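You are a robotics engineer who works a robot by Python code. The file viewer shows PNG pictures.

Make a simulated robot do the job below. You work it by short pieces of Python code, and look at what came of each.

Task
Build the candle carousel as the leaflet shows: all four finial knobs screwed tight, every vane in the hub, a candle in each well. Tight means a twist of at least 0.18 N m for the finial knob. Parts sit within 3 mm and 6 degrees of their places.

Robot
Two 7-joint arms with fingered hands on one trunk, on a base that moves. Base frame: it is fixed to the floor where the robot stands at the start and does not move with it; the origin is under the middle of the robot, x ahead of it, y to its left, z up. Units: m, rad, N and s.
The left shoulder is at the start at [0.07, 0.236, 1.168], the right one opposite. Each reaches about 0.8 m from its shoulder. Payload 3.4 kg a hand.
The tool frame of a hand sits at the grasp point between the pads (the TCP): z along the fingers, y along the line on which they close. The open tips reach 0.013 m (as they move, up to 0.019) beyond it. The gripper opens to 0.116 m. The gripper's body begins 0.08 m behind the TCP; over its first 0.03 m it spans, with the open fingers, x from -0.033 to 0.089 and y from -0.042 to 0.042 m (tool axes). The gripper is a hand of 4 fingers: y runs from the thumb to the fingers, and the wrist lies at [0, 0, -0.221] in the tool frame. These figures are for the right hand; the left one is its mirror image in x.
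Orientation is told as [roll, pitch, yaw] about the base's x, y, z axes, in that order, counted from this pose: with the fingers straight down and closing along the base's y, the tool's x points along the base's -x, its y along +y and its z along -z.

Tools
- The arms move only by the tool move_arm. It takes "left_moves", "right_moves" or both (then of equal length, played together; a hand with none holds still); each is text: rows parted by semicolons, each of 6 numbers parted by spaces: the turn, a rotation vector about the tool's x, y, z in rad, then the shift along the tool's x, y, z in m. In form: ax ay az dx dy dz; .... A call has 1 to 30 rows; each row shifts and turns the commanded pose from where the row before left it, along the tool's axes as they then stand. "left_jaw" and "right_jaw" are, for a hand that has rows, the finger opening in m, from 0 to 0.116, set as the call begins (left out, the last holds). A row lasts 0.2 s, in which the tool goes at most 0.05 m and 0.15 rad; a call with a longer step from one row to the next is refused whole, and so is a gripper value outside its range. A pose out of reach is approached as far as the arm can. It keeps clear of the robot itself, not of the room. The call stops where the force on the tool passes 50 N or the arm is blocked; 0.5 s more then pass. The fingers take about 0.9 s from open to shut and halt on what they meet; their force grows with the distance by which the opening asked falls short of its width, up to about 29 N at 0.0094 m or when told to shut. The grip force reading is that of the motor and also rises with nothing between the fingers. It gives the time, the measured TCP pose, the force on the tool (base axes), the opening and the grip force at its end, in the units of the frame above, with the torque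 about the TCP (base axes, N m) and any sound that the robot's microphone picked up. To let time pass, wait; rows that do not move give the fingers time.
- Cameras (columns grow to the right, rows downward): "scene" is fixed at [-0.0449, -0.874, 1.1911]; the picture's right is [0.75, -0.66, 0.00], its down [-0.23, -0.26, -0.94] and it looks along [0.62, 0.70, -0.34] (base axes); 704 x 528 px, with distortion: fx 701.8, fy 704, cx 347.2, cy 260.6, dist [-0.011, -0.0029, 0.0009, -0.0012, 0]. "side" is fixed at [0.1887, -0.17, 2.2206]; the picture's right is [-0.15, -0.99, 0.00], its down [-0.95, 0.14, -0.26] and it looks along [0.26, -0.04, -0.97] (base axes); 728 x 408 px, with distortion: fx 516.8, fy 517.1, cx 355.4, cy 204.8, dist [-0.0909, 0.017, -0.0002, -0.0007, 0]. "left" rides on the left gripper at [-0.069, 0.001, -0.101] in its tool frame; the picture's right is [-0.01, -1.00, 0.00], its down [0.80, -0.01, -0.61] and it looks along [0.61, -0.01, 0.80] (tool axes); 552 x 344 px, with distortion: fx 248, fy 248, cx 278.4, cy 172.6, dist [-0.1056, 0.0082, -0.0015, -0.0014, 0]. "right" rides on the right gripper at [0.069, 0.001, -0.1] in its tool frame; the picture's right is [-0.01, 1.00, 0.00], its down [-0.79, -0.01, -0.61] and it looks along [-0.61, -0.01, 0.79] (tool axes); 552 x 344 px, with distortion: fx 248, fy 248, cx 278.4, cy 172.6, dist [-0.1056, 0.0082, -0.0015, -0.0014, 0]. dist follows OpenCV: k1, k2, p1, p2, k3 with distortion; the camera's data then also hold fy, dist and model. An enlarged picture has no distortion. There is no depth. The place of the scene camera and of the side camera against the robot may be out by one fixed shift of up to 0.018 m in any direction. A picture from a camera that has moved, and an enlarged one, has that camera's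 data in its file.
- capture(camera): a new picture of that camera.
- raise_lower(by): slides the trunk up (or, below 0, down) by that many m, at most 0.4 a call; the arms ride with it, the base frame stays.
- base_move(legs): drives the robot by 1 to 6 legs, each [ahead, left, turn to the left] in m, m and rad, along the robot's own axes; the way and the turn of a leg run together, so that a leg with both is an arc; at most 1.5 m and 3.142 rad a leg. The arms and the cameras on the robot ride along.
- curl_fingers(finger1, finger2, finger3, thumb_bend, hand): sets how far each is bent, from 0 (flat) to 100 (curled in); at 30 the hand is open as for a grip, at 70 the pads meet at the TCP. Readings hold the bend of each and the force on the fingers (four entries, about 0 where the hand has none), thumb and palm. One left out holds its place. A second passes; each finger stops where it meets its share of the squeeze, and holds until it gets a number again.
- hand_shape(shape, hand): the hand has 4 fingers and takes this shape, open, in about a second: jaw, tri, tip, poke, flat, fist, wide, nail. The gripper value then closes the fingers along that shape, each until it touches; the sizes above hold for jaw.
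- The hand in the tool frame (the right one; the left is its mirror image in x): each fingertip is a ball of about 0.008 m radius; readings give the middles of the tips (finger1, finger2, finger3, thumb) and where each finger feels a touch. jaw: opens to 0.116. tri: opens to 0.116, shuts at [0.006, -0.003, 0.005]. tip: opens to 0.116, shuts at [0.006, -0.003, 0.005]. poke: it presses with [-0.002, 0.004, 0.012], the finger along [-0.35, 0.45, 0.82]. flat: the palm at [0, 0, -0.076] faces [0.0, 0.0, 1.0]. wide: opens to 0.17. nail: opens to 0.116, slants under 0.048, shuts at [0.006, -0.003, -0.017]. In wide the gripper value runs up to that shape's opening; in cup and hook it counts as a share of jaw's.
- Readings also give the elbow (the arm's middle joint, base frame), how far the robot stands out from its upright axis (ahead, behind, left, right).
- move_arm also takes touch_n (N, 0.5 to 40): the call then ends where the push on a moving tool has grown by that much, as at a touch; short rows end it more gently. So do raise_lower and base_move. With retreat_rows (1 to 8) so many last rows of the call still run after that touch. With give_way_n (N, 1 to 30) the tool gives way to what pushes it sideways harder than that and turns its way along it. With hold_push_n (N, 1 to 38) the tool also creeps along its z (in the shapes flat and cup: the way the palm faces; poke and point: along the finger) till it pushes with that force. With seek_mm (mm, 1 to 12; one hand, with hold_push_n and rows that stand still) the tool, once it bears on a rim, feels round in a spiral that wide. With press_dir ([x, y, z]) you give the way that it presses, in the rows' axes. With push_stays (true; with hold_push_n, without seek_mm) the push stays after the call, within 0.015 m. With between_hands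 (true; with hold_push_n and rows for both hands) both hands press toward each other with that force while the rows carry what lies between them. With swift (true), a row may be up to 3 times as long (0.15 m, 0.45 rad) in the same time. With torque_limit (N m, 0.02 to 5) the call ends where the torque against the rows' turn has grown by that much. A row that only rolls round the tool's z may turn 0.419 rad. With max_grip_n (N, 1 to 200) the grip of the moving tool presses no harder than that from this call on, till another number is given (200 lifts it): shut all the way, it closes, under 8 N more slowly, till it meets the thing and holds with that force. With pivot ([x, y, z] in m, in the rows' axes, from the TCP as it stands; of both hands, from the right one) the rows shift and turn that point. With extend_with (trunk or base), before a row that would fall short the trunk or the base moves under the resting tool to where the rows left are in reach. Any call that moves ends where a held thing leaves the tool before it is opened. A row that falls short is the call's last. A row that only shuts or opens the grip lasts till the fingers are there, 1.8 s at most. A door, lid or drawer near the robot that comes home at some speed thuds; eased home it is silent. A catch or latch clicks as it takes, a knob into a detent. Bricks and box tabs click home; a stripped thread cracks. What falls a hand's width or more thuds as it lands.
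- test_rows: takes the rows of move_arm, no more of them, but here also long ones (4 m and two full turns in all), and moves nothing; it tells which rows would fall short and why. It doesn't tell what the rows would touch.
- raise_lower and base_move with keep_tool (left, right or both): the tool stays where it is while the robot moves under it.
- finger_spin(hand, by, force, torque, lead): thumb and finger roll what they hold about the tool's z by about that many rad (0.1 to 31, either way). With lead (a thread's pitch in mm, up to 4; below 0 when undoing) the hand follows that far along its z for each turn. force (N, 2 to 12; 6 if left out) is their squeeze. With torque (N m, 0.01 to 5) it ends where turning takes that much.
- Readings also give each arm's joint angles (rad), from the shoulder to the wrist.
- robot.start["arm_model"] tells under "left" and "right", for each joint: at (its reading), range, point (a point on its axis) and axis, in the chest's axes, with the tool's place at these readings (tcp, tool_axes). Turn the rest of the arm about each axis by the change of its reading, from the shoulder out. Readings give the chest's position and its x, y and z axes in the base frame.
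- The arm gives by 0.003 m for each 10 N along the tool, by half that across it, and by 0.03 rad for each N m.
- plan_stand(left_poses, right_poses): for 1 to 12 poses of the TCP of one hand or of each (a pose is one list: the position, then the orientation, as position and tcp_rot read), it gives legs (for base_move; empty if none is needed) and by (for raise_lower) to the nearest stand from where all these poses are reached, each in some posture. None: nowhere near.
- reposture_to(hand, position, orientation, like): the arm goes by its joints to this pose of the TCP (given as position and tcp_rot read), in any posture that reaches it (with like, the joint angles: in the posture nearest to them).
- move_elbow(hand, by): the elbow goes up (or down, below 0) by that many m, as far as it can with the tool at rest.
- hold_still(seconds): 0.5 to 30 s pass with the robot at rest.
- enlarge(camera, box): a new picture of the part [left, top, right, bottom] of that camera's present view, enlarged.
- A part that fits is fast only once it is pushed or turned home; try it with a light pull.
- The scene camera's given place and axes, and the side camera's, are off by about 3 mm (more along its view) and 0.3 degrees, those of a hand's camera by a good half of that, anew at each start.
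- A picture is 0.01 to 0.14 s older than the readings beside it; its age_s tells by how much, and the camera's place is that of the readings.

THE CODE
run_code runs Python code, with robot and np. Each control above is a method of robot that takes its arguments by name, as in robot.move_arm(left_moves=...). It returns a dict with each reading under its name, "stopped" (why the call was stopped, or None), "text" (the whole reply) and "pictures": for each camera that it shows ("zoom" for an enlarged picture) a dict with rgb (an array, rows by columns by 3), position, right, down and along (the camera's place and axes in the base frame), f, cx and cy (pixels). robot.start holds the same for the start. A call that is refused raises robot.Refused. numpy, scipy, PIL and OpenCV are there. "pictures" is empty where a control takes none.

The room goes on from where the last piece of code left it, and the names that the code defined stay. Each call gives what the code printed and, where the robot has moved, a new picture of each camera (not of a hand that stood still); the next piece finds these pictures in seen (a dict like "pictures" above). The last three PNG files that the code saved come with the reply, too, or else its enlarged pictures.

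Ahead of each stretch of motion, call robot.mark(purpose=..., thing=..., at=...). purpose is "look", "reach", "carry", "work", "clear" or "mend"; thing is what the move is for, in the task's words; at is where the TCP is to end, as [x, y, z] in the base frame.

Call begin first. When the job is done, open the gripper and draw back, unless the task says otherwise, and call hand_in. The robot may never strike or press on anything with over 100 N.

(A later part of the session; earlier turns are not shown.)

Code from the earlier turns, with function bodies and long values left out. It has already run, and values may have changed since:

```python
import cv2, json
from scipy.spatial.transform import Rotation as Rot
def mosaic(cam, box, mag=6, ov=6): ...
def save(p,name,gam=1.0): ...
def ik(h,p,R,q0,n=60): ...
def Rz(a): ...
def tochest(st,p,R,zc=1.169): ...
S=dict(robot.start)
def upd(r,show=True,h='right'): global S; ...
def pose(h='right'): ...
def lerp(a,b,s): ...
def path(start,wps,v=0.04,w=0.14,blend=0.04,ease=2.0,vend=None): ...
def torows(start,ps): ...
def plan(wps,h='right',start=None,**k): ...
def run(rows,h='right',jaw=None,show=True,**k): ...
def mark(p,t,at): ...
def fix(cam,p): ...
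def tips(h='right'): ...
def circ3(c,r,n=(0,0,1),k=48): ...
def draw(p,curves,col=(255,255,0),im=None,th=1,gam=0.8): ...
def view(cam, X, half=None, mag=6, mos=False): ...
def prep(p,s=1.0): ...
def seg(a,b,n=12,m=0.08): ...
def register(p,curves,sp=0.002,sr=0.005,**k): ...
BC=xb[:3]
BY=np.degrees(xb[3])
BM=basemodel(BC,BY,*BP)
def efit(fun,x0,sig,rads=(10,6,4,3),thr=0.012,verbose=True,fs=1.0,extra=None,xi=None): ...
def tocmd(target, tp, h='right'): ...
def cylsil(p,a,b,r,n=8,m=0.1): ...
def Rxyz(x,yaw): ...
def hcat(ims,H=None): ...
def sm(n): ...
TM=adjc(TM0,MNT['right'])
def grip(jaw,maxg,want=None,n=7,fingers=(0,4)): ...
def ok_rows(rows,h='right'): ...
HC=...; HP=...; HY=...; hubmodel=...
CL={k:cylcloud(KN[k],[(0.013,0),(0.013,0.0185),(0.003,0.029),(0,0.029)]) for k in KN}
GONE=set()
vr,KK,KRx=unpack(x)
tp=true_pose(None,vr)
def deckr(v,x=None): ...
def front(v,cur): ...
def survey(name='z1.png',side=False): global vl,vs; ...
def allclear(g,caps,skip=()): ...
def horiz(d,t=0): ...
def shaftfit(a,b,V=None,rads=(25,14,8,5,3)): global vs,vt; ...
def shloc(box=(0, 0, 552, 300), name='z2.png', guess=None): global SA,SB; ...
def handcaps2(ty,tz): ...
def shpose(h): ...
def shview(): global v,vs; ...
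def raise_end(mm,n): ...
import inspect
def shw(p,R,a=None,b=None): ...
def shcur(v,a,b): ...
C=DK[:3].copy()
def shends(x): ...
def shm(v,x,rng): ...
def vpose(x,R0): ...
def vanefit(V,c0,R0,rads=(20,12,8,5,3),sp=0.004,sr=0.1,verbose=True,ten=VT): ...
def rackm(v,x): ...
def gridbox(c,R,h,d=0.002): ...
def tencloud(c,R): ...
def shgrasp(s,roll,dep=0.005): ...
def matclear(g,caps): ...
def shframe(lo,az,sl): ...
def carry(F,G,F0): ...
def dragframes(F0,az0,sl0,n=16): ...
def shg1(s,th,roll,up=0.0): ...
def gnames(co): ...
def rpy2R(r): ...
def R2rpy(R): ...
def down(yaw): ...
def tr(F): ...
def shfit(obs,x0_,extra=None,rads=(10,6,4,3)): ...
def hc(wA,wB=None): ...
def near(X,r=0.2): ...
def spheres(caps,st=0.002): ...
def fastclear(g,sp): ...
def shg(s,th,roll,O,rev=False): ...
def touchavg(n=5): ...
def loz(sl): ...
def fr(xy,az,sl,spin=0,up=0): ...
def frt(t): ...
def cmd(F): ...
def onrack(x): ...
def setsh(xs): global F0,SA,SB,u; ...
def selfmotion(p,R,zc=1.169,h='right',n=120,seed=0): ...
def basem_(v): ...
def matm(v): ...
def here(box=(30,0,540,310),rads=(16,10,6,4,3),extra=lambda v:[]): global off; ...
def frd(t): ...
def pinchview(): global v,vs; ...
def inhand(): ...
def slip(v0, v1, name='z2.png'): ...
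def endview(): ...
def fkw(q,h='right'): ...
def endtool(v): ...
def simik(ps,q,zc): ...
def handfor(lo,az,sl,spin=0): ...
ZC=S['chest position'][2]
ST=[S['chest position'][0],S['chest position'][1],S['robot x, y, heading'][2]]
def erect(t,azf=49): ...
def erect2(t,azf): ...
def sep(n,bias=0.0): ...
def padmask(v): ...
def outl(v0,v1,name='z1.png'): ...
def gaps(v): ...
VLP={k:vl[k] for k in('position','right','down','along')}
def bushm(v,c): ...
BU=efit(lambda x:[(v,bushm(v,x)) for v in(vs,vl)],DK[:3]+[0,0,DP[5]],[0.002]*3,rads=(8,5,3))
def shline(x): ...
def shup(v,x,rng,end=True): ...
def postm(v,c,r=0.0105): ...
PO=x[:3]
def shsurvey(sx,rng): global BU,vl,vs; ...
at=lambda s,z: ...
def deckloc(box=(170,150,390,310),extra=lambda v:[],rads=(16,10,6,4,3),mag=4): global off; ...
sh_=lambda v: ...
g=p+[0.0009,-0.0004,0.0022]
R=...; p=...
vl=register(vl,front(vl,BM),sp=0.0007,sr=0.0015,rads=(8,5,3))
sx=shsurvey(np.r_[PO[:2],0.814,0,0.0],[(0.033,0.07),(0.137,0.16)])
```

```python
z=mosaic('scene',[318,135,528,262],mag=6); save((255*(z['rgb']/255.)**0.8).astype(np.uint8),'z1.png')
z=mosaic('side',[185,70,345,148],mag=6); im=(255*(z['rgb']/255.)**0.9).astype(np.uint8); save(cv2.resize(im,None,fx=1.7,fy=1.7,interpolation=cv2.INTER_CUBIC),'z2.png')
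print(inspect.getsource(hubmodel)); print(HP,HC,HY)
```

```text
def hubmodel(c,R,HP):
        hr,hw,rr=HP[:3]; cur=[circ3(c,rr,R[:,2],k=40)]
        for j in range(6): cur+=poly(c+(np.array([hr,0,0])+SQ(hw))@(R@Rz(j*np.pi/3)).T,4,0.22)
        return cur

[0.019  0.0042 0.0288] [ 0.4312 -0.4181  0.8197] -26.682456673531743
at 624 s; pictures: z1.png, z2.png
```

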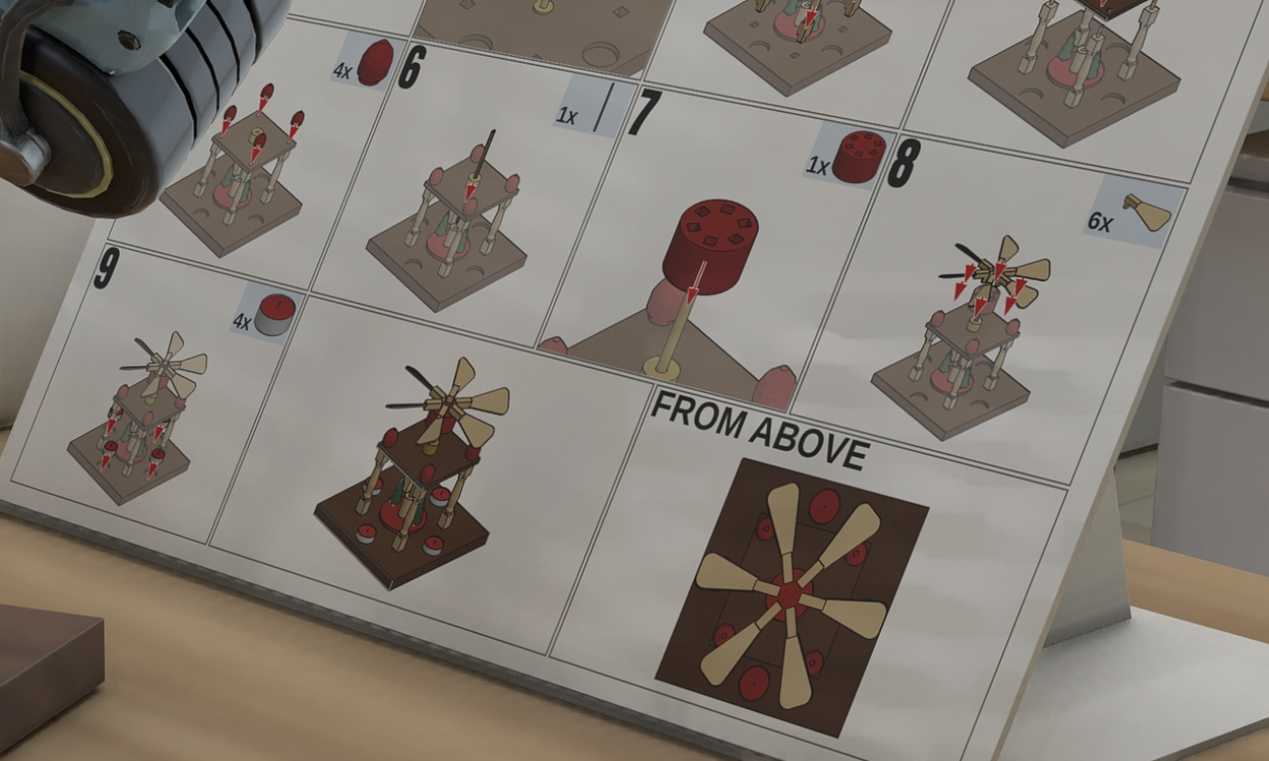

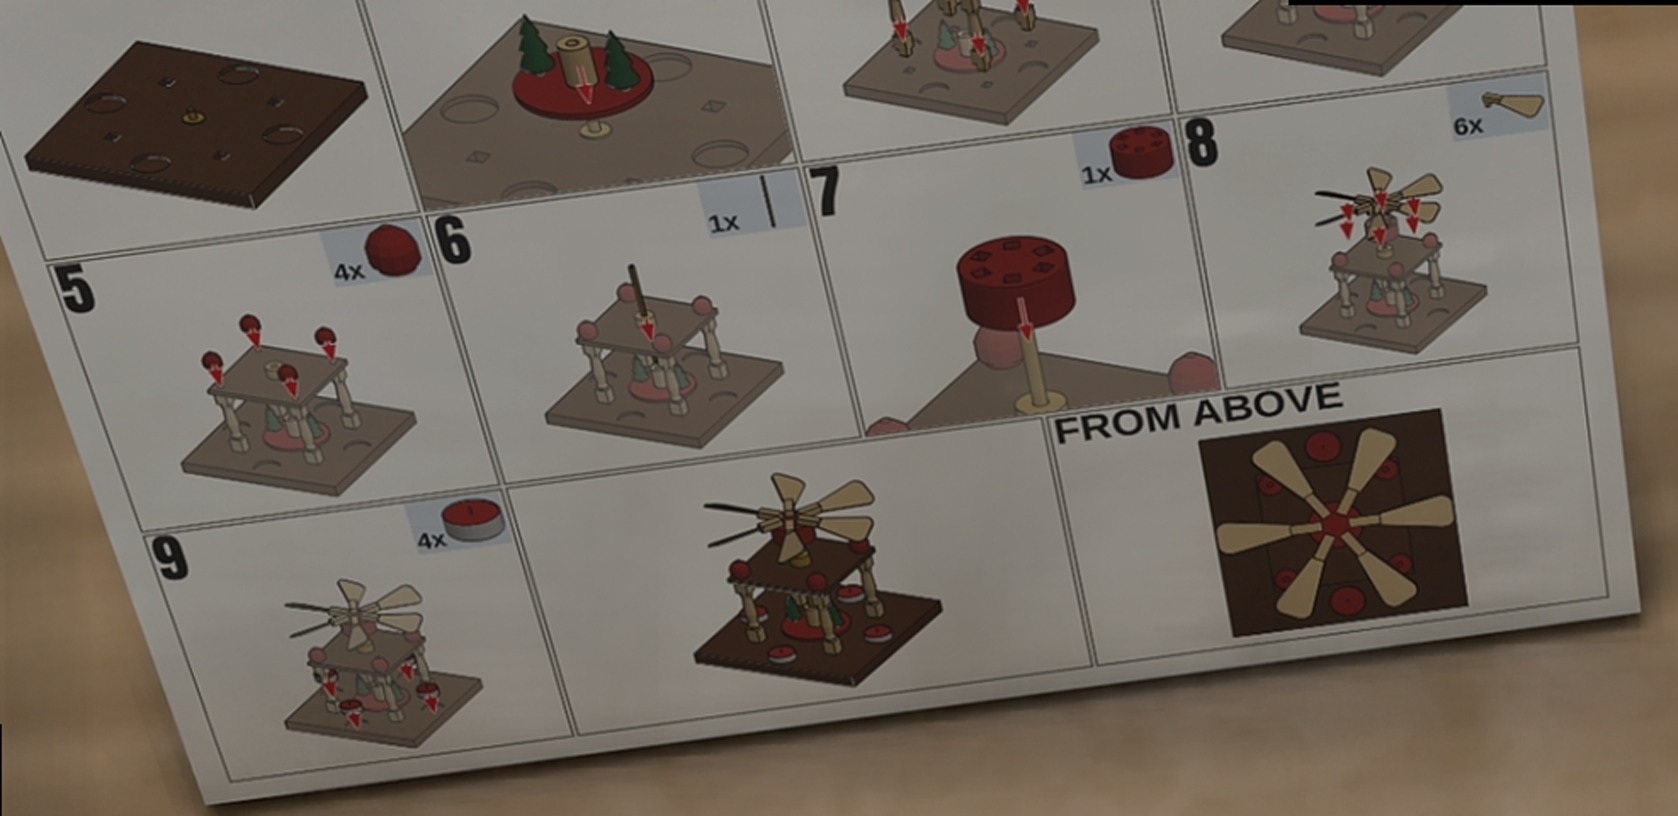

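```python
vs=view('scene',C+[0,0,0.0],half=(75,100),mag=5); prep(vs)
vl=view('left',C+[0,0,0.0],half=(65,110),mag=4); vl['blur']=1.5; vl.update(VLP); vl=register(vl,front(vl,BM+deckr(vl)),sp=0.0007,sr=0.0015,rads=(8,5,3),verbose=False)
def topm(v,c): 
    y=np.cross([0,0,1.],c-v['position']); y/=np.linalg.norm(y); t=np.cross(y,[0,0,1.]); t*=-np.sign(t@(v['position']-c))
    return cylsil(v,c-[0,0,0.05],c-[0,0,0.002],0.004,n=20,m=0.01)+[seg(c+0.0027*t-0.0013*y,c+0.0027*t+0.0013*y,6,0.0)]
STOP=efit(lambda x:[(v,topm(v,x)) for v in(vs,vl)],np.array([0.5632,0.1065,1.0045]),[0.002]*3,rads=(8,5,3))
def treem(v,yaw,r=0.0285):
    cur=[]
    for s in(1,-1):
        c=np.r_[PO[:2]+s*r*np.array([np.cos(yaw),np.sin(yaw)]),0.861]; y=np.cross([0,0,1.],c-v['position']); y/=np.linalg.norm(y)
        cur+=[seg(c,c-[0,0,0.014]+k*0.0052*y,6,0.2) for k in(-1,1)]
    return cur
x=efit(lambda x:[(v,treem(v,x[0],x[1])) for v in(vs,vl)],[np.radians(108),0.0285],[0.15,0.003],rads=(12,8,5,3)); print('trees',np.degrees(x[0]),'base yaw',BY)
save(hcat([draw(v,topm(v,STOP)+treem(v,*x),gam=0.7) for v in(vs,vl)],900),'z1.png')
CL['w5']=np.zeros((1,3))
def hubgrasp(yaw,d=0.011): return (HC-[0,0,d]+[0,0,0.0047],down(yaw))
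for yaw in range(100,260,15): print(yaw,allclear(hubgrasp(yaw),hc(0.062),skip=('hub',))[:2])
```

```text
fit n 79 med|r| 0.45 inl 0.7 x [0.5626 0.1059 1.0043] sd [0.0001 0.0002 0.0002]
fit n 31 med|r| 0.76 inl 0.68 x [1.9383 0.0293] sd [0.0065 0.0003]
trees 111.05476338308942 base yaw 23.93829177659308
100 [('cr2', -1.3), ('cA', 18.6)]
115 [('cr2', 6.9), ('cA', 15.2)]
130 [('cr2', 1.5), ('cB', 14.4)]
145 [('cr2', -3.8), ('cB', 16.0)]
160 [('cr2', 2.5), ('cC', 13.7)]
175 [('cr2', 12.8), ('cC', 15.2)]
190 [('cB', 14.7), ('cC', 20.7)]
205 [('cC', 14.7), ('cB', 19.7)]
220 [('cC', 14.0), ('cB', 28.3)]
235 [('cr2', 18.6), ('cC', 18.8)]
250 [('cr2', 7.4), ('cC', 27.3)]
at 624 s; pictures: z1.png
```

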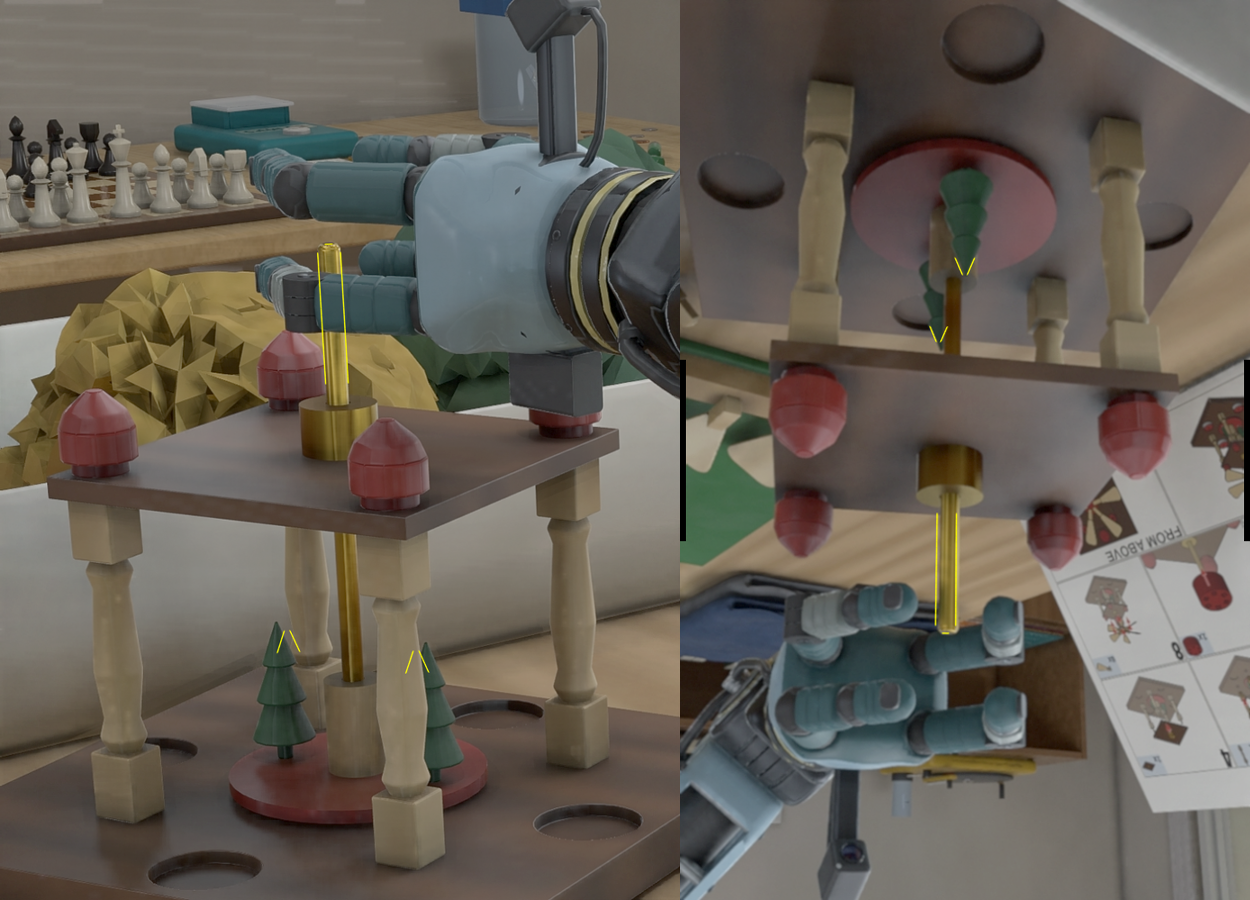

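```python
p,R=pose(); qc=np.array(S['right_joint angles']); print(qc)
GH=hubgrasp(195)
wd=(p-R[:,2]*0.085+[0,0,0.05],Rz(np.radians(-10))@R)
ps=path((p,R),[(p-R[:,2]*0.02+[0,0,0.022],R,0.015),wd],v=0.03); o=simik(ps,qc,ZC); q1=o[-1,:7]; print(np.round(o[-1],2))
CL['shaftup']=np.vstack([circ3(np.r_[STOP[:2],z],0.004,k=8) for z in np.arange(0.948,1.005,0.003)]); print([allclear(q,hc(0.04))[0] for q in ps])
hovH=(GH[0]+[0,0,0.085],GH[1])
q2,e=ik('right',*tochest(ST,*hovH,ZC),[0.8,1.2,-1.8,1.7,-1.8,0.9,-1.2],n=200); print(np.round(q2,2),e,fkw(q2)[2][3])
for t in np.linspace(0,1,11):
    P,Q,pts=fkw(q1+(q2-q1)*t); print(np.round(P,3),np.round(Q[:,2],2),'elbow',np.round(pts[3],2),allclear((P,Q),hc(0.062))[0])
```

```text
[ 1.288  0.646 -2.112  1.349 -2.621 -0.998 -0.927]
[ 1.45  1.01 -2.15  1.66 -2.62 -0.9  -0.91  0.  ]
[('shaftup', 13.5), ('shaftup', 20.1), ('shaftup', 37.8), ('shaftup', 58.8), ('shaftup', 73.5), ('knobs', 78.4)]
[ 0.97  1.86 -1.68  1.93 -1.66  0.87 -1.59] 3.563905317568821e-05 [ 0.2003 -0.445   1.317 ]
[0.577 0.018 1.064] [0.04 1.   0.  ] elbow [ 0.39 -0.36  1.26] ('knobs', 77.6)
[ 0.615 -0.013  1.043] [ 0.26  0.96 -0.08] elbow [ 0.38 -0.38  1.25] ('knobs', 73.5)
[ 0.644 -0.055  1.017] [ 0.44  0.87 -0.19] elbow [ 0.36 -0.39  1.25] ('knobs', 92.1)
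[ 0.661 -0.106  0.989] [ 0.58  0.75 -0.32] elbow [ 0.34 -0.41  1.25] ('deck', 123.8)
[ 0.664 -0.161  0.96 ] [ 0.65  0.61 -0.47] elbow [ 0.32 -0.42  1.25] ('v4', 118.5)
[ 0.651 -0.218  0.933] [ 0.65  0.45 -0.61] elbow [ 0.3  -0.43  1.26] ('v4', 90.1)
[ 0.625 -0.272  0.91 ] [ 0.6   0.31 -0.74] elbow [ 0.28 -0.43  1.27] ('v4', 69.1)
[ 0.587 -0.321  0.894] [ 0.5   0.19 -0.85] elbow [ 0.26 -0.44  1.28] ('v3', 67.3)
[ 0.54  -0.362  0.886] [ 0.35  0.09 -0.93] elbow [ 0.24 -0.44  1.29] ('cA', 63.0)
[ 0.487 -0.395  0.887] [ 0.18  0.03 -0.98] elbow [ 0.22 -0.45  1.3 ] ('hub', 56.8)
[ 0.431 -0.418  0.898] [ 0. -0. -1.] elbow [ 0.2  -0.44  1.32] ('hub', 66.4)
at 624 s; pictures: none, as the robot has not moved
```

```python
mark('clear','shaft',wd[0]); run(torows((p,R),ps),jaw=0.062)
mark('reach','hub',GH[0])
upd(robot.reposture_to(hand='right',position=hovH[0].tolist(),orientation=R2rpy(hovH[1]).tolist(),like=q2.tolist())); print(S['right_joint angles'],S['chest position'])
GONE.discard('hub'); off=np.array([-0.0015,-0.001,-0.0025]); here(box=(60,20,500,310),rads=(22,14,8,5,3))
save(draw(vr,matm(vr)),'z1.png')
```

```text
t 625.4 stop: None | p [0.5781, 0.0185, 1.0618] rpy [-173.1   89.9   94.9] F [0.0, 0.1, -0.5] M [0.01, -0.02, 0.02] w 0.061 g 0.1
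   >> right joints allow a turn about the tool's z of: [4.014, -2.094]
t 628.5 stop: None | p [0.4305, -0.4183, 0.8981] rpy [  -0.1   -0.1 -165.1] F [0.1, 0.0, -0.2] M [0.03, 0.01, 0.0] w 0.0614 g 0.0
[0.949, 1.854, -1.674, 1.93, -1.667, 0.855, -1.578] [0.1012, 0.0503, 1.2946]
fit n 199 med|r| 0.34 inl 0.94 x [-0.0006 -0.0002  0.0005  0.0004 -0.0012 -0.0012] sd [0.0005 0.0002 0.0003 0.0011 0.0027 0.0009]
true-read [-1.9689 -1.0302 -2.0483]
at 629 s; pictures: scene, right, side, z1.png
```

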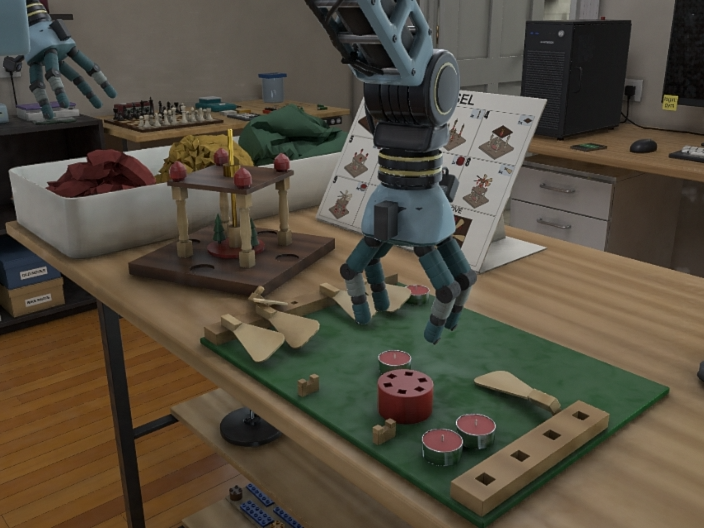

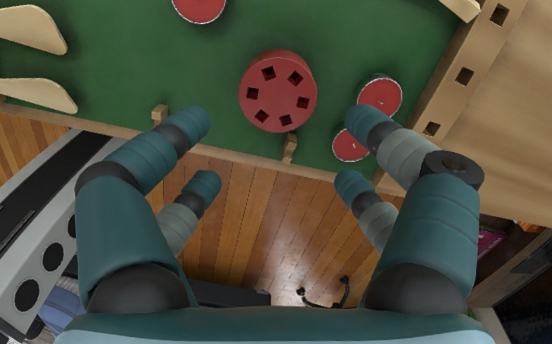

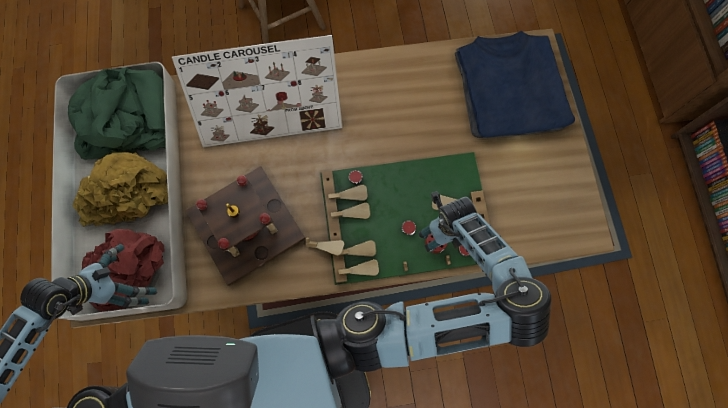

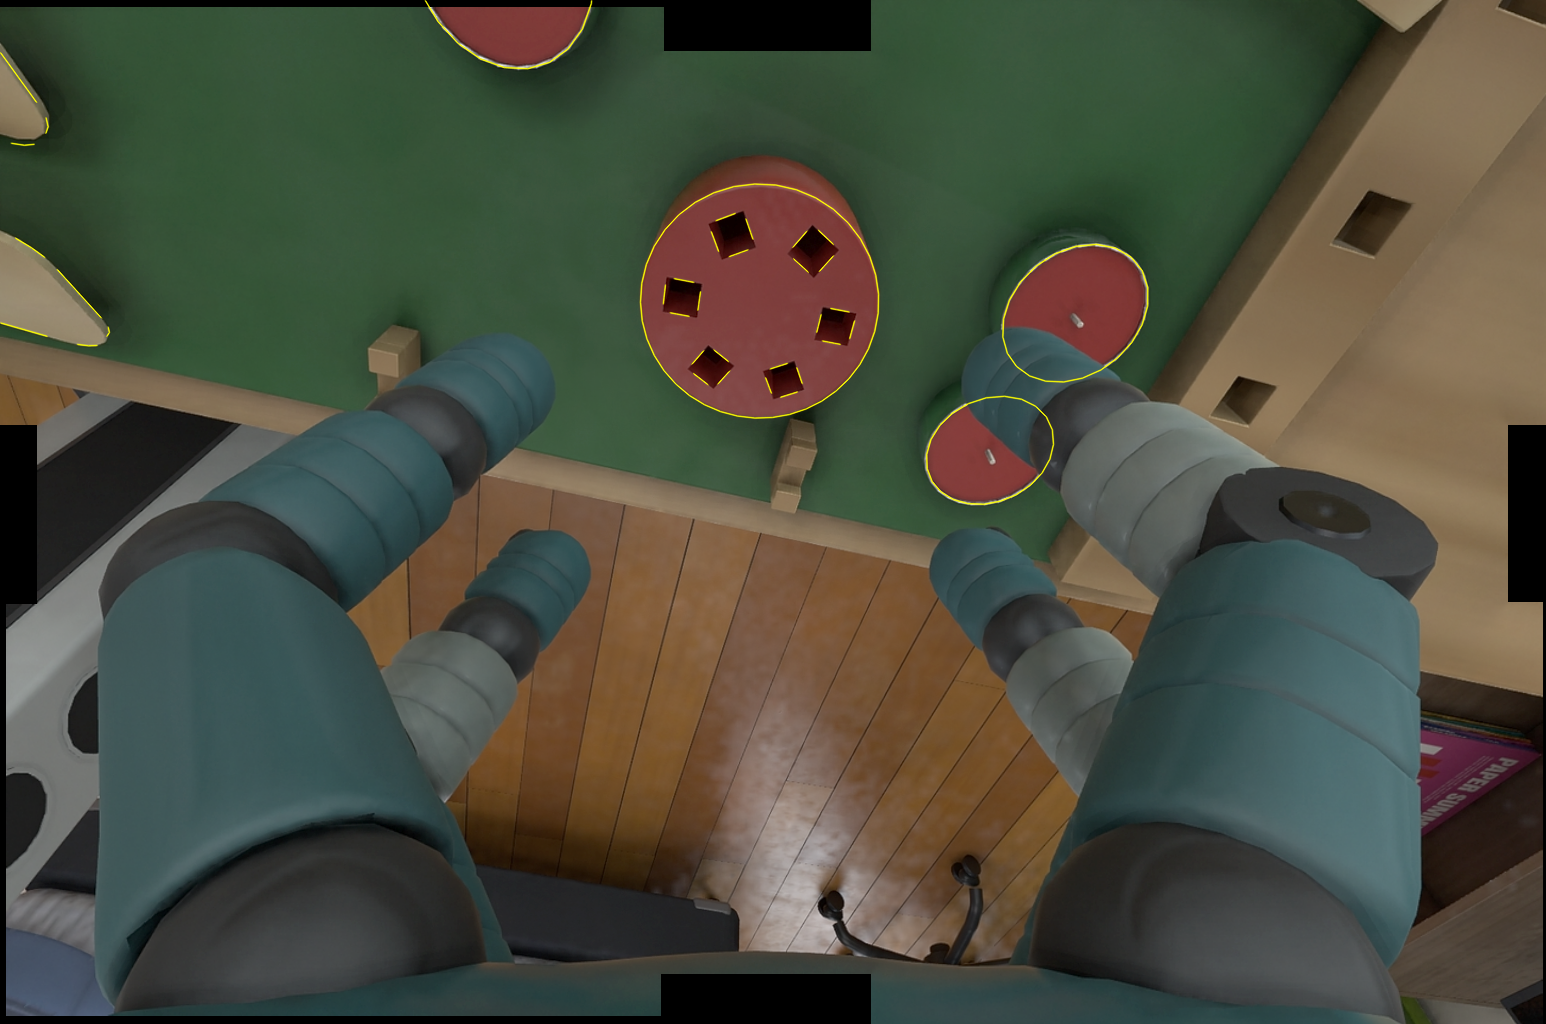

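```python
g=tocmd(GH,tp)
run(plan([(g[0]+[0,0,0.04],g[1],0.01),g],v=0.02,ease=2)); tips()
here(box=(60,20,500,310),rads=(14,8,5,3)); d=(HC-tp[0])@tp[1]; print('hub top in tool',np.round(1000*d,1))
if np.hypot(d[0],d[1])<0.003:
    grip(0.0,12,want=5,fingers=(0,1,2,4),n=5); print(S.get('right_touch'))
def hubpose(x,yaw): return x[:3],Rxyz(x[3:],yaw)
def hubin(Hin=None,name='z1.png',rads=(14,8,5,3)):
    # hub's top centre and axes in the tool frame, from the hand camera alone
    q=fix('right',mosaic('right',[170,70,390,250],mag=5)); q.update(TM); prep(q)
    f=lambda x:hubmodel(x[:3],Rot.from_rotvec(x[3:]).as_matrix()@Hin[1],HP)
    x=efit(lambda x:[(q,f(x))],np.r_[Hin[0],0,0,0],[0.002]*3+[0.02,0.02,0.05],rads=rads)
    if name: save(draw(q,f(x)),name)
    return x[:3],Rot.from_rotvec(x[3:]).as_matrix()@Hin[1]
HIN=hubin((np.array([0,0,d[2]]),tp[1].T@Rz(np.radians(HY)))); print(HIN)
```

```text
t 630.5 stop: None | p [0.4328, -0.4157, 0.8154] rpy [   0.1   -0.1 -164.8] F [1.1, -0.3, 0.8] M [0.01, 0.02, -0.02] w 0.0614 g 0.0
   >> right joints allow a turn about the tool's z of: [4.538, -1.396]
tips tool [[0.0189, 0.0391, 0.0052], [-0.0189, 0.0394, 0.0046], [-0.0182, -0.0388, 0.005], [0.0187, -0.039, 0.004]] forces [0.0, 0.0, 0.1, 0.0, 0.0, 0.1]
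fit n 163 med|r| 0.42 inl 0.88 x [ 0.0005 -0.0018  0.0007  0.007  -0.0006  0.0001] sd [0.0002 0.0002 0.0002 0.0016 0.0024 0.0011]
true-read [-1.3609 -2.1659 -1.4635]
hub top in tool [-0.3  0.2 -5.8]
t 632.2 stop: None | p [0.4329, -0.4158, 0.8154] rpy [   0.1   -0.1 -164.8] F [0.5, 0.7, -0.4] M [0.02, 0.01, -0.02] w 0.0407 g 12.0
   >> right joints allow a turn about the tool's z of: [4.538, -1.396]
tips tool [[0.0191, 0.0278, 0.0045], [-0.0194, 0.0285, 0.0036], [-0.0188, -0.0288, 0.0048], [0.0191, -0.0271, 0.0041]] forces [11.0, 10.1, 10.2, 0.0, 10.1, 0.0]
[[0.0165, 0.023, 0.0051], [-0.017, 0.0247, 0.0032], [-0.0166, -0.0236, 0.0049], [0.016, -0.0225, 0.0042]]
fit n 135 med|r| 0.51 inl 0.85 x [-0.0002  0.0001 -0.006   0.0093  0.0032  0.0039] sd [0.0001 0.     0.0001 0.003  0.0029 0.0016]
(array([-0.0002,  0.0001, -0.006 ]), array([[ 0.7416,  0.6708, -0.0028],
       [ 0.6708, -0.7416,  0.0038],
       [ 0.0005, -0.0047, -1.    ]]))
at 632 s; pictures: scene, right, side, z1.png
```

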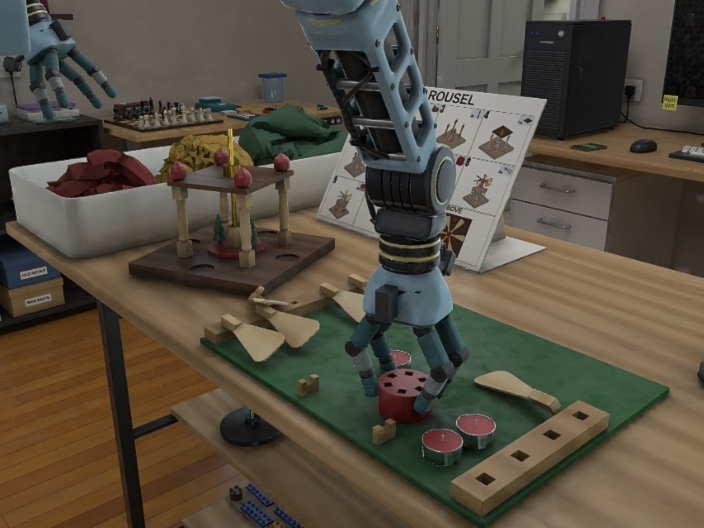

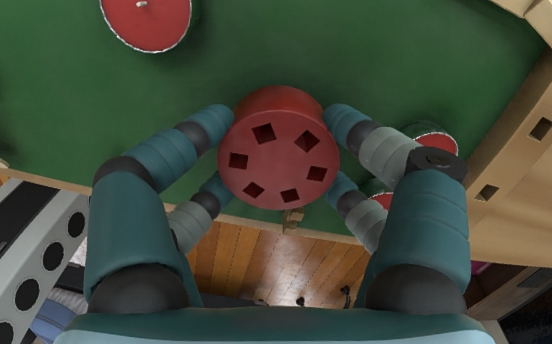

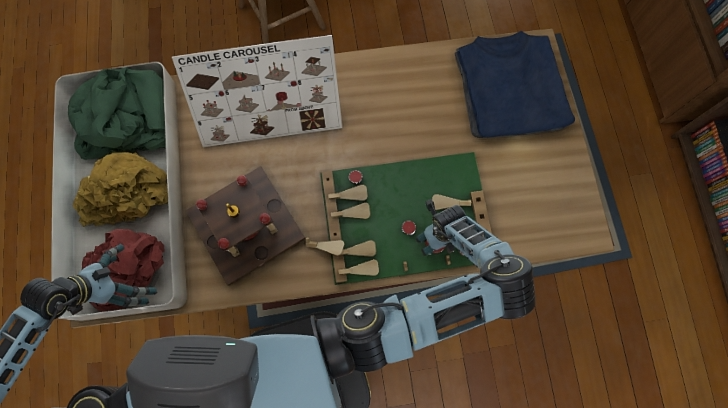

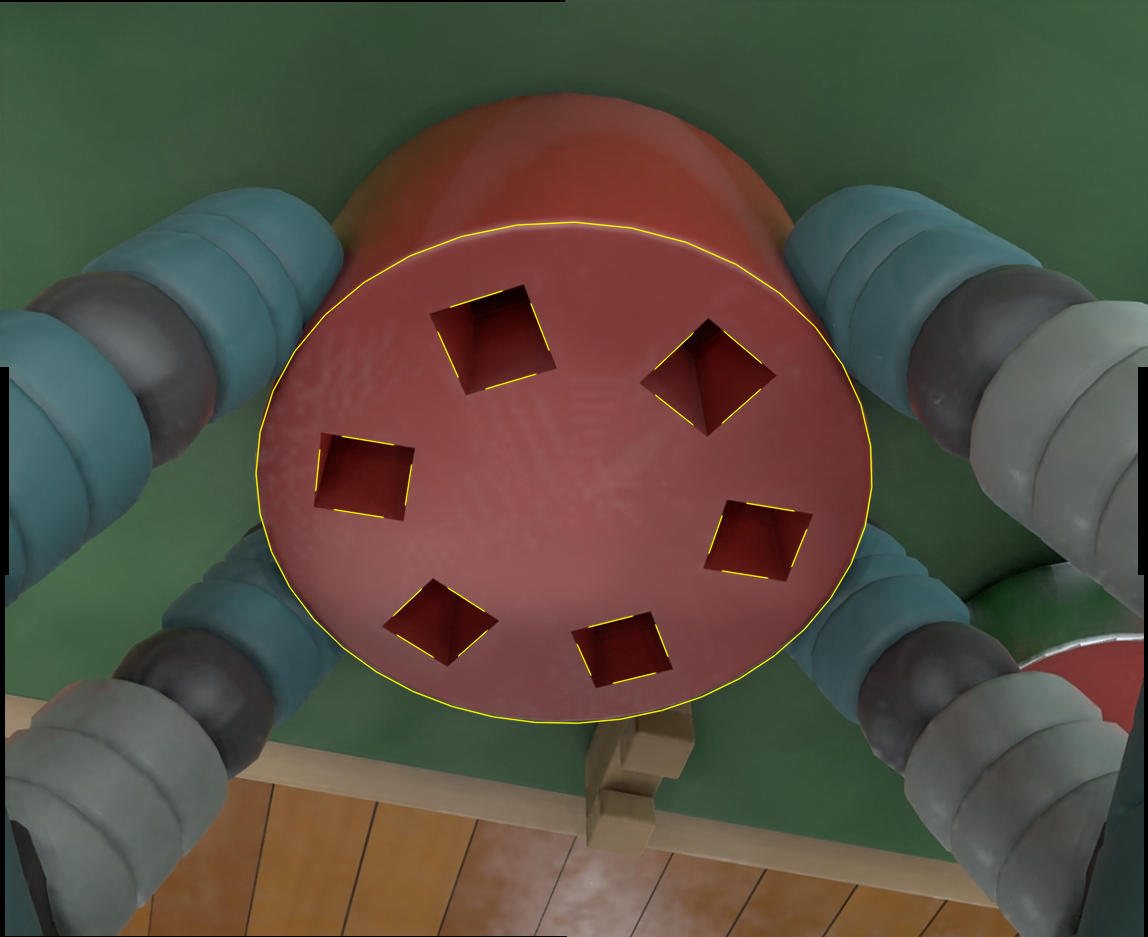

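```python
GONE.add('hub'); p,R=pose()
Rw=Rz(np.radians(113-120)); Rt=Rw@HIN[1].T; print('hand yaw',np.degrees(R2rpy(Rt)))
hv=(np.r_[STOP[:2],STOP[2]+0.018+0.032]-Rt@HIN[0]+[0.001,0,0.002],Rt)
wps=[(p+[0,0,0.07],R,0.04),(np.array([0.50,-0.25,1.0]),lerp((p,R),hv,0.4)[1],0.1),(hv[0]+[-0.003,-0.07,0.012],Rt,0.04),hv]
rows=plan(wps,v=0.042); print(len(rows))
if ok_rows(rows):
    mark('carry','hub',hv[0]); run(rows); tips(); print(S['right_joint angles'])
def hubside(v,c,R,hr=0.0288,parts=(0.018,0.031)):
    cb=c-R[:,2]*0.032; cur=cylsil(v,c-R[:,2]*parts[1],c-R[:,2]*parts[0],hr,n=12,m=0.02)
    d=v['position']-c; a0=np.arctan2(d@R[:,1],d@R[:,0])
    arc=lambda cc,a,b:np.array([cc+hr*(np.cos(t)*R[:,0]+np.sin(t)*R[:,1]) for t in np.linspace(a0+a,a0+b,24)])
    return cur+[arc(cb,-1.3,1.3),arc(c,-1.3,1.3),arc(c,np.pi-1.2,np.pi+1.2)]
def rotorviews(X,sh=(60,75),lh=(60,75)):
    global vs,vl
    vs=view('scene',X,half=sh); prep(vs)
    vl=view('left',X,half=lh,mag=5); vl['blur']=1.5; vl.update(VLP); prep(vl,1.5); return [vs,vl]
V=rotorviews(STOP-[0,0,0.015],lh=(75,75)); vl=register(vl,front(vl,deckr(vl)+topm(vl,STOP)[:2]),sp=0.0007,sr=0.0015,rads=(8,5,3),verbose=False); V=[vs,vl]
st=efit(lambda x:[(v,topm(v,x)) for v in V],STOP,[0.002]*3,rads=(8,5,3))
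p,R=pose(); hx=efit(lambda x:[(v,hubside(v,x,R@HIN[1])) for v in V],p+R@HIN[0]+[-0.001,0,-0.002],[0.003]*3,rads=(16,10,6,4,3))
print('hub-shaft',1000*(hx-[0,0,0.032]-st),'true-read',1000*(hx-p-R@HIN[0]))
save(hcat([draw(v,topm(v,st)+hubside(v,hx,R@HIN[1]),gam=0.7) for v in V],800),'z1.png')
```

```text
hand yaw [   0.2167   -0.1587 -144.8717]
18
t 637.3 stop: None | p [0.5635, 0.1044, 1.0502] rpy [   0.2   -0.2 -145. ] F [0.0, -1.1, -0.8] M [0.02, 0.02, 0.01] w 0.0404 g 12.4
   >> right joints allow a turn about the tool's z of: [3.84, -2.094]
tips tool [[0.0186, 0.027, 0.0046], [-0.0194, 0.0285, 0.0036], [-0.019, -0.0284, 0.0053], [0.0191, -0.0271, 0.0041]] forces [11.3, 11.9, 11.5, 0.0, 12.2, 0.0]
[1.342, 0.293, -1.356, 1.548, -1.798, 1.71, -0.819]
fit n 79 med|r| 0.23 inl 0.9 x [0.5627 0.1059 1.0048] sd [0.0001 0.0001 0.0001]
fit n 163 med|r| 0.84 inl 0.81 x [0.5631 0.1051 1.0543] sd [0.0001 0.0002 0.0001]
hub-shaft [ 0.4072 -0.7466 17.5467] true-read [-0.3511  0.8544 -1.8783]
at 637 s; pictures: scene, right, side, z1.png
```

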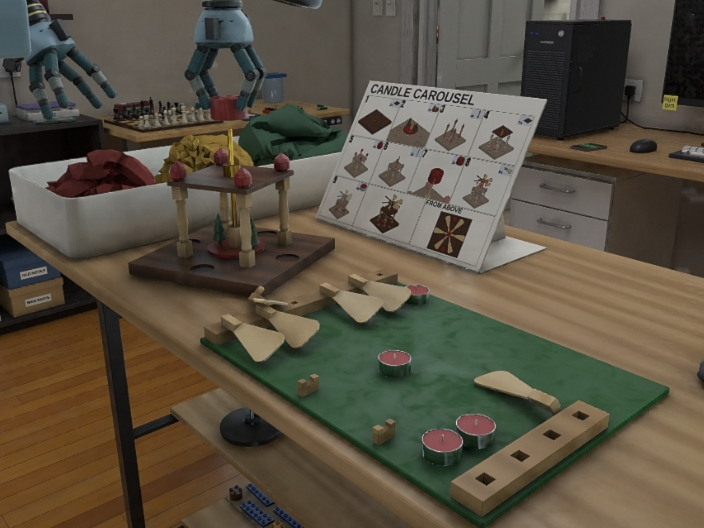

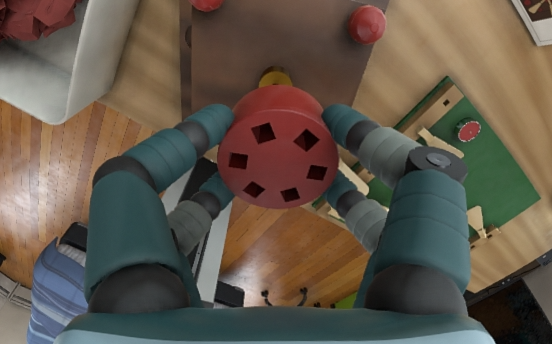

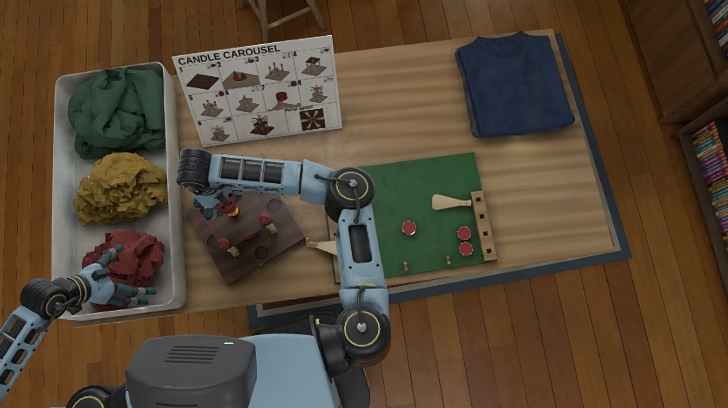

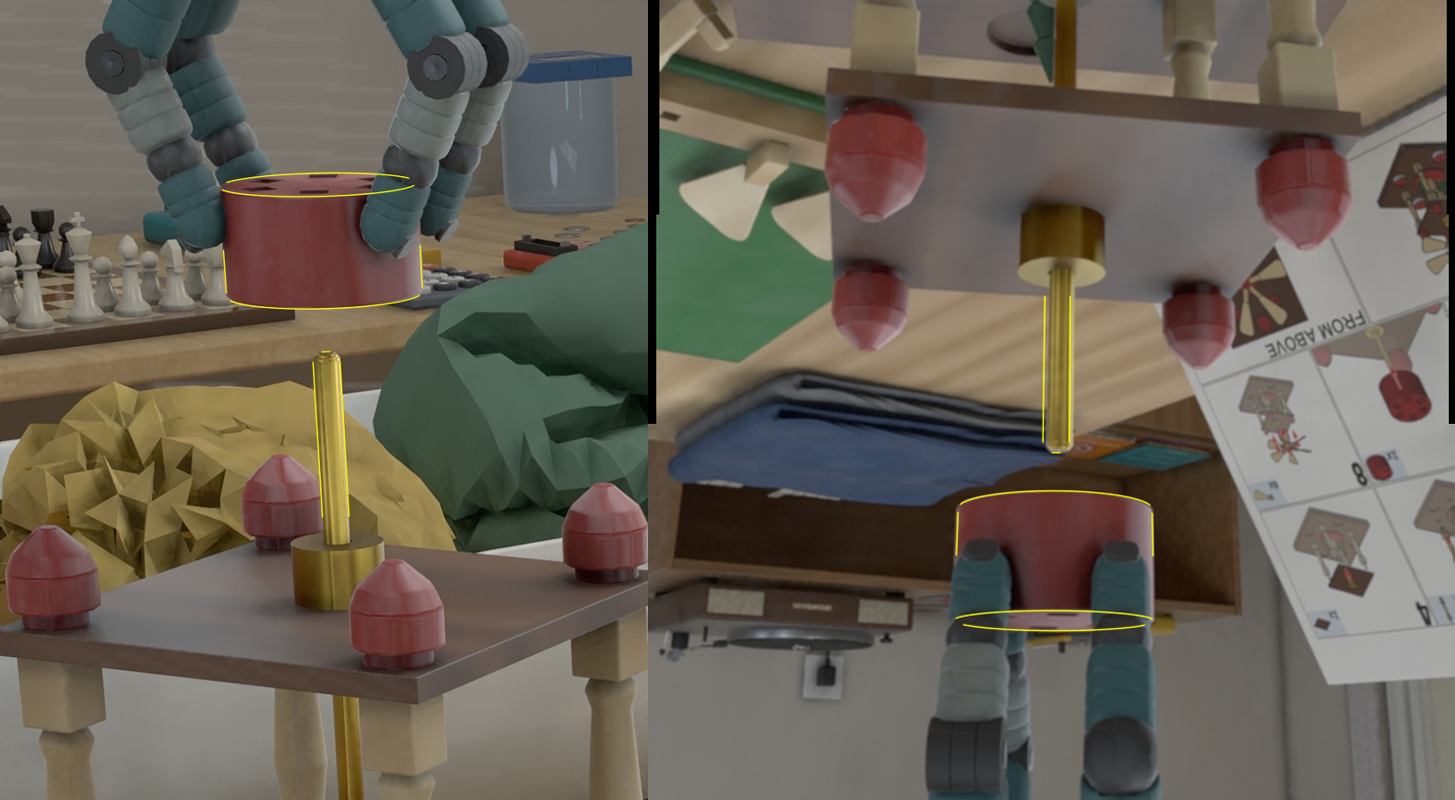

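```python
STOP=st.copy(); p,R=pose(); d=(st-hx)[:2]; P0h=p.copy(); hx0=hx.copy()
zs=[0.005,0.010,0.014,0.0165,0.0185,0.0205,0.023,0.026,0.029,0.032,0.035,0.038,0.041,0.044,0.047]
mark('work','hub',p+[d[0],d[1],-0.036])
run(torows((p,R),[(p+[d[0],d[1],-z],R) for z in zs]),touch_n=3); tips(); print('moved',1000*(pose()[0]-p))
def hubsurvey(guess,Rh_,name='z1.png'):
    global vl
    V=rotorviews(STOP-[0,0,0.025],lh=(75,70)); vl=register(vl,front(vl,deckr(vl)),sp=0.0003,sr=0.0008,rads=(8,5,3),verbose=False); V=[vs,vl]
    x=efit(lambda x:[(v,hubside(v,x[:3],Rxyz([x[3],x[4],0],0)@Rh_)) for v in V],np.r_[guess,0,0],[0.003]*3+[0.02]*2,rads=(12,6,4,3),verbose=False)
    B_=efit(lambda x:[(v,bushm(v,x)[:1]+bushm(v,x)[2:]) for v in V],BU,[0.002]*3,rads=(8,5,3),verbose=False)
    print('hub top',np.round(x[:3],4),'tilt',np.round(np.degrees(x[3:]),2),'bottom-shaft top',np.round(1000*(x[:3]-[0,0,0.032]-STOP),1),'bushing',np.round(B_,4))
    save(hcat([draw(v,hubside(v,x[:3],Rxyz([x[3],x[4],0],0)@Rh_)+bushm(v,B_),gam=0.7) for v in V],700),name); return x
hx=hubsurvey(hx0+pose()[0]-p,Rw)[:3]
```

```text
t 641.1 stop: stopped in row 15 (right hand): the force on the tool changed by as much as was asked; the commanded pose now lies on the row's line, as far along as the tool got | p [0.5644, 0.1051, 1.007] rpy [   0.2   -0.2 -145. ] F [-0.5, -1.5, 0.8] M [0.01, -0.03, 0.03] w 0.0385 g 12.1
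   >> right joints allow a turn about the tool's z of: [4.014, -2.094] / stopped in row 15 (right hand): the force on the tool changed by as much as was asked; the commanded pose now lies on the row's line, as far along as the tool got
tips tool [[0.0193, 0.0261, 0.0035], [-0.0199, 0.0263, 0.0047], [-0.0189, -0.0272, 0.0041], [0.0195, -0.0261, 0.004]] forces [9.8, 10.5, 10.6, 0.0, 10.5, 0.0]
moved [  0.9   0.7 -43.2]
hub top [0.5637 0.1061 1.0118] tilt [-0.19 -0.06] bottom-shaft top [  1.    0.3 -25. ] bushing [0.5634 0.1069 0.9475]
at 641 s; pictures: scene, right, side, z1.png
```

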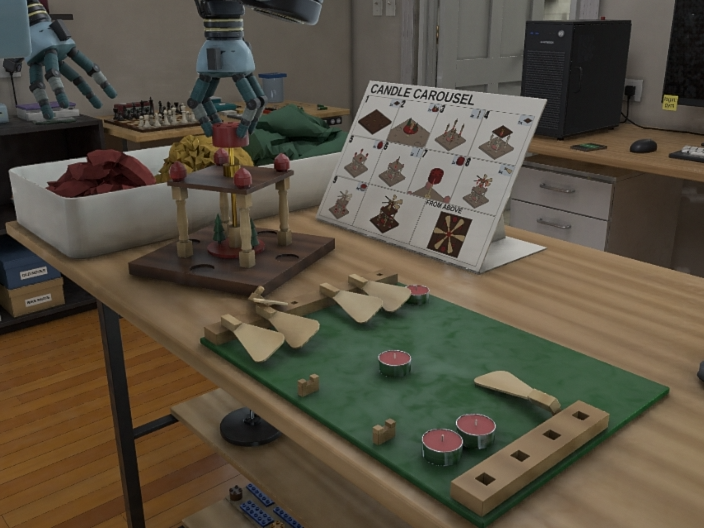

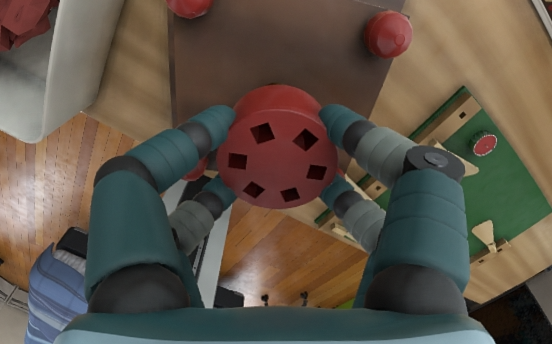

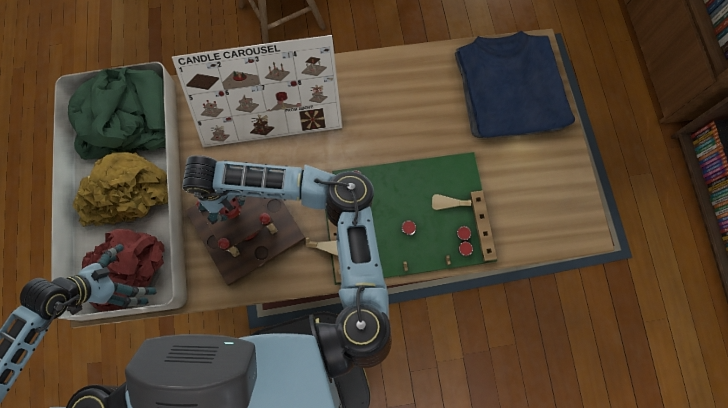

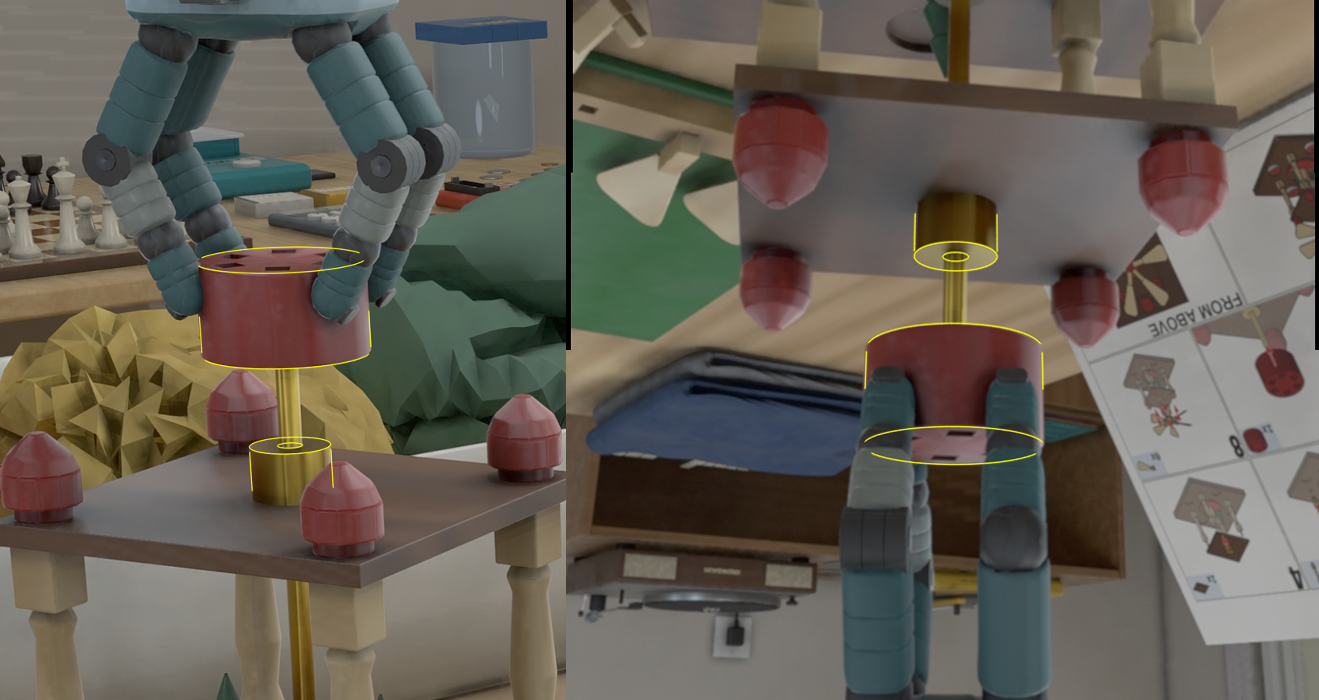

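```python
p,R=pose()
run(torows((p,R),[(p-[0,0,z],R) for z in np.arange(1,8)*0.001]),touch_n=7); print('moved',1000*(pose()[0]-p))
x=hubsurvey(hx,Rw)
```

```text
t 642.7 stop: stopped in row 6 (right hand): the force on the tool changed by as much as was asked; the commanded pose now lies on the row's line, as far along as the tool got | p [0.5647, 0.1055, 1.0068] rpy [   0.1   -0.2 -145. ] F [0.5, -1.0, 1.1] M [-0.01, 0.0, 0.01] w 0.0385 g 12.1
   >> right joints allow a turn about the tool's z of: [4.014, -2.094] / stopped in row 6 (right hand): the force on the tool changed by as much as was asked; the commanded pose now lies on the row's line, as far along as the tool got
moved [ 0.3  0.4 -0.2]
hub top [0.5639 0.1065 1.0118] tilt [-0.21 -0.16] bottom-shaft top [  1.3   0.6 -25. ] bushing [0.5633 0.1069 0.9475]
at 643 s; pictures: scene, side, z1.png
```

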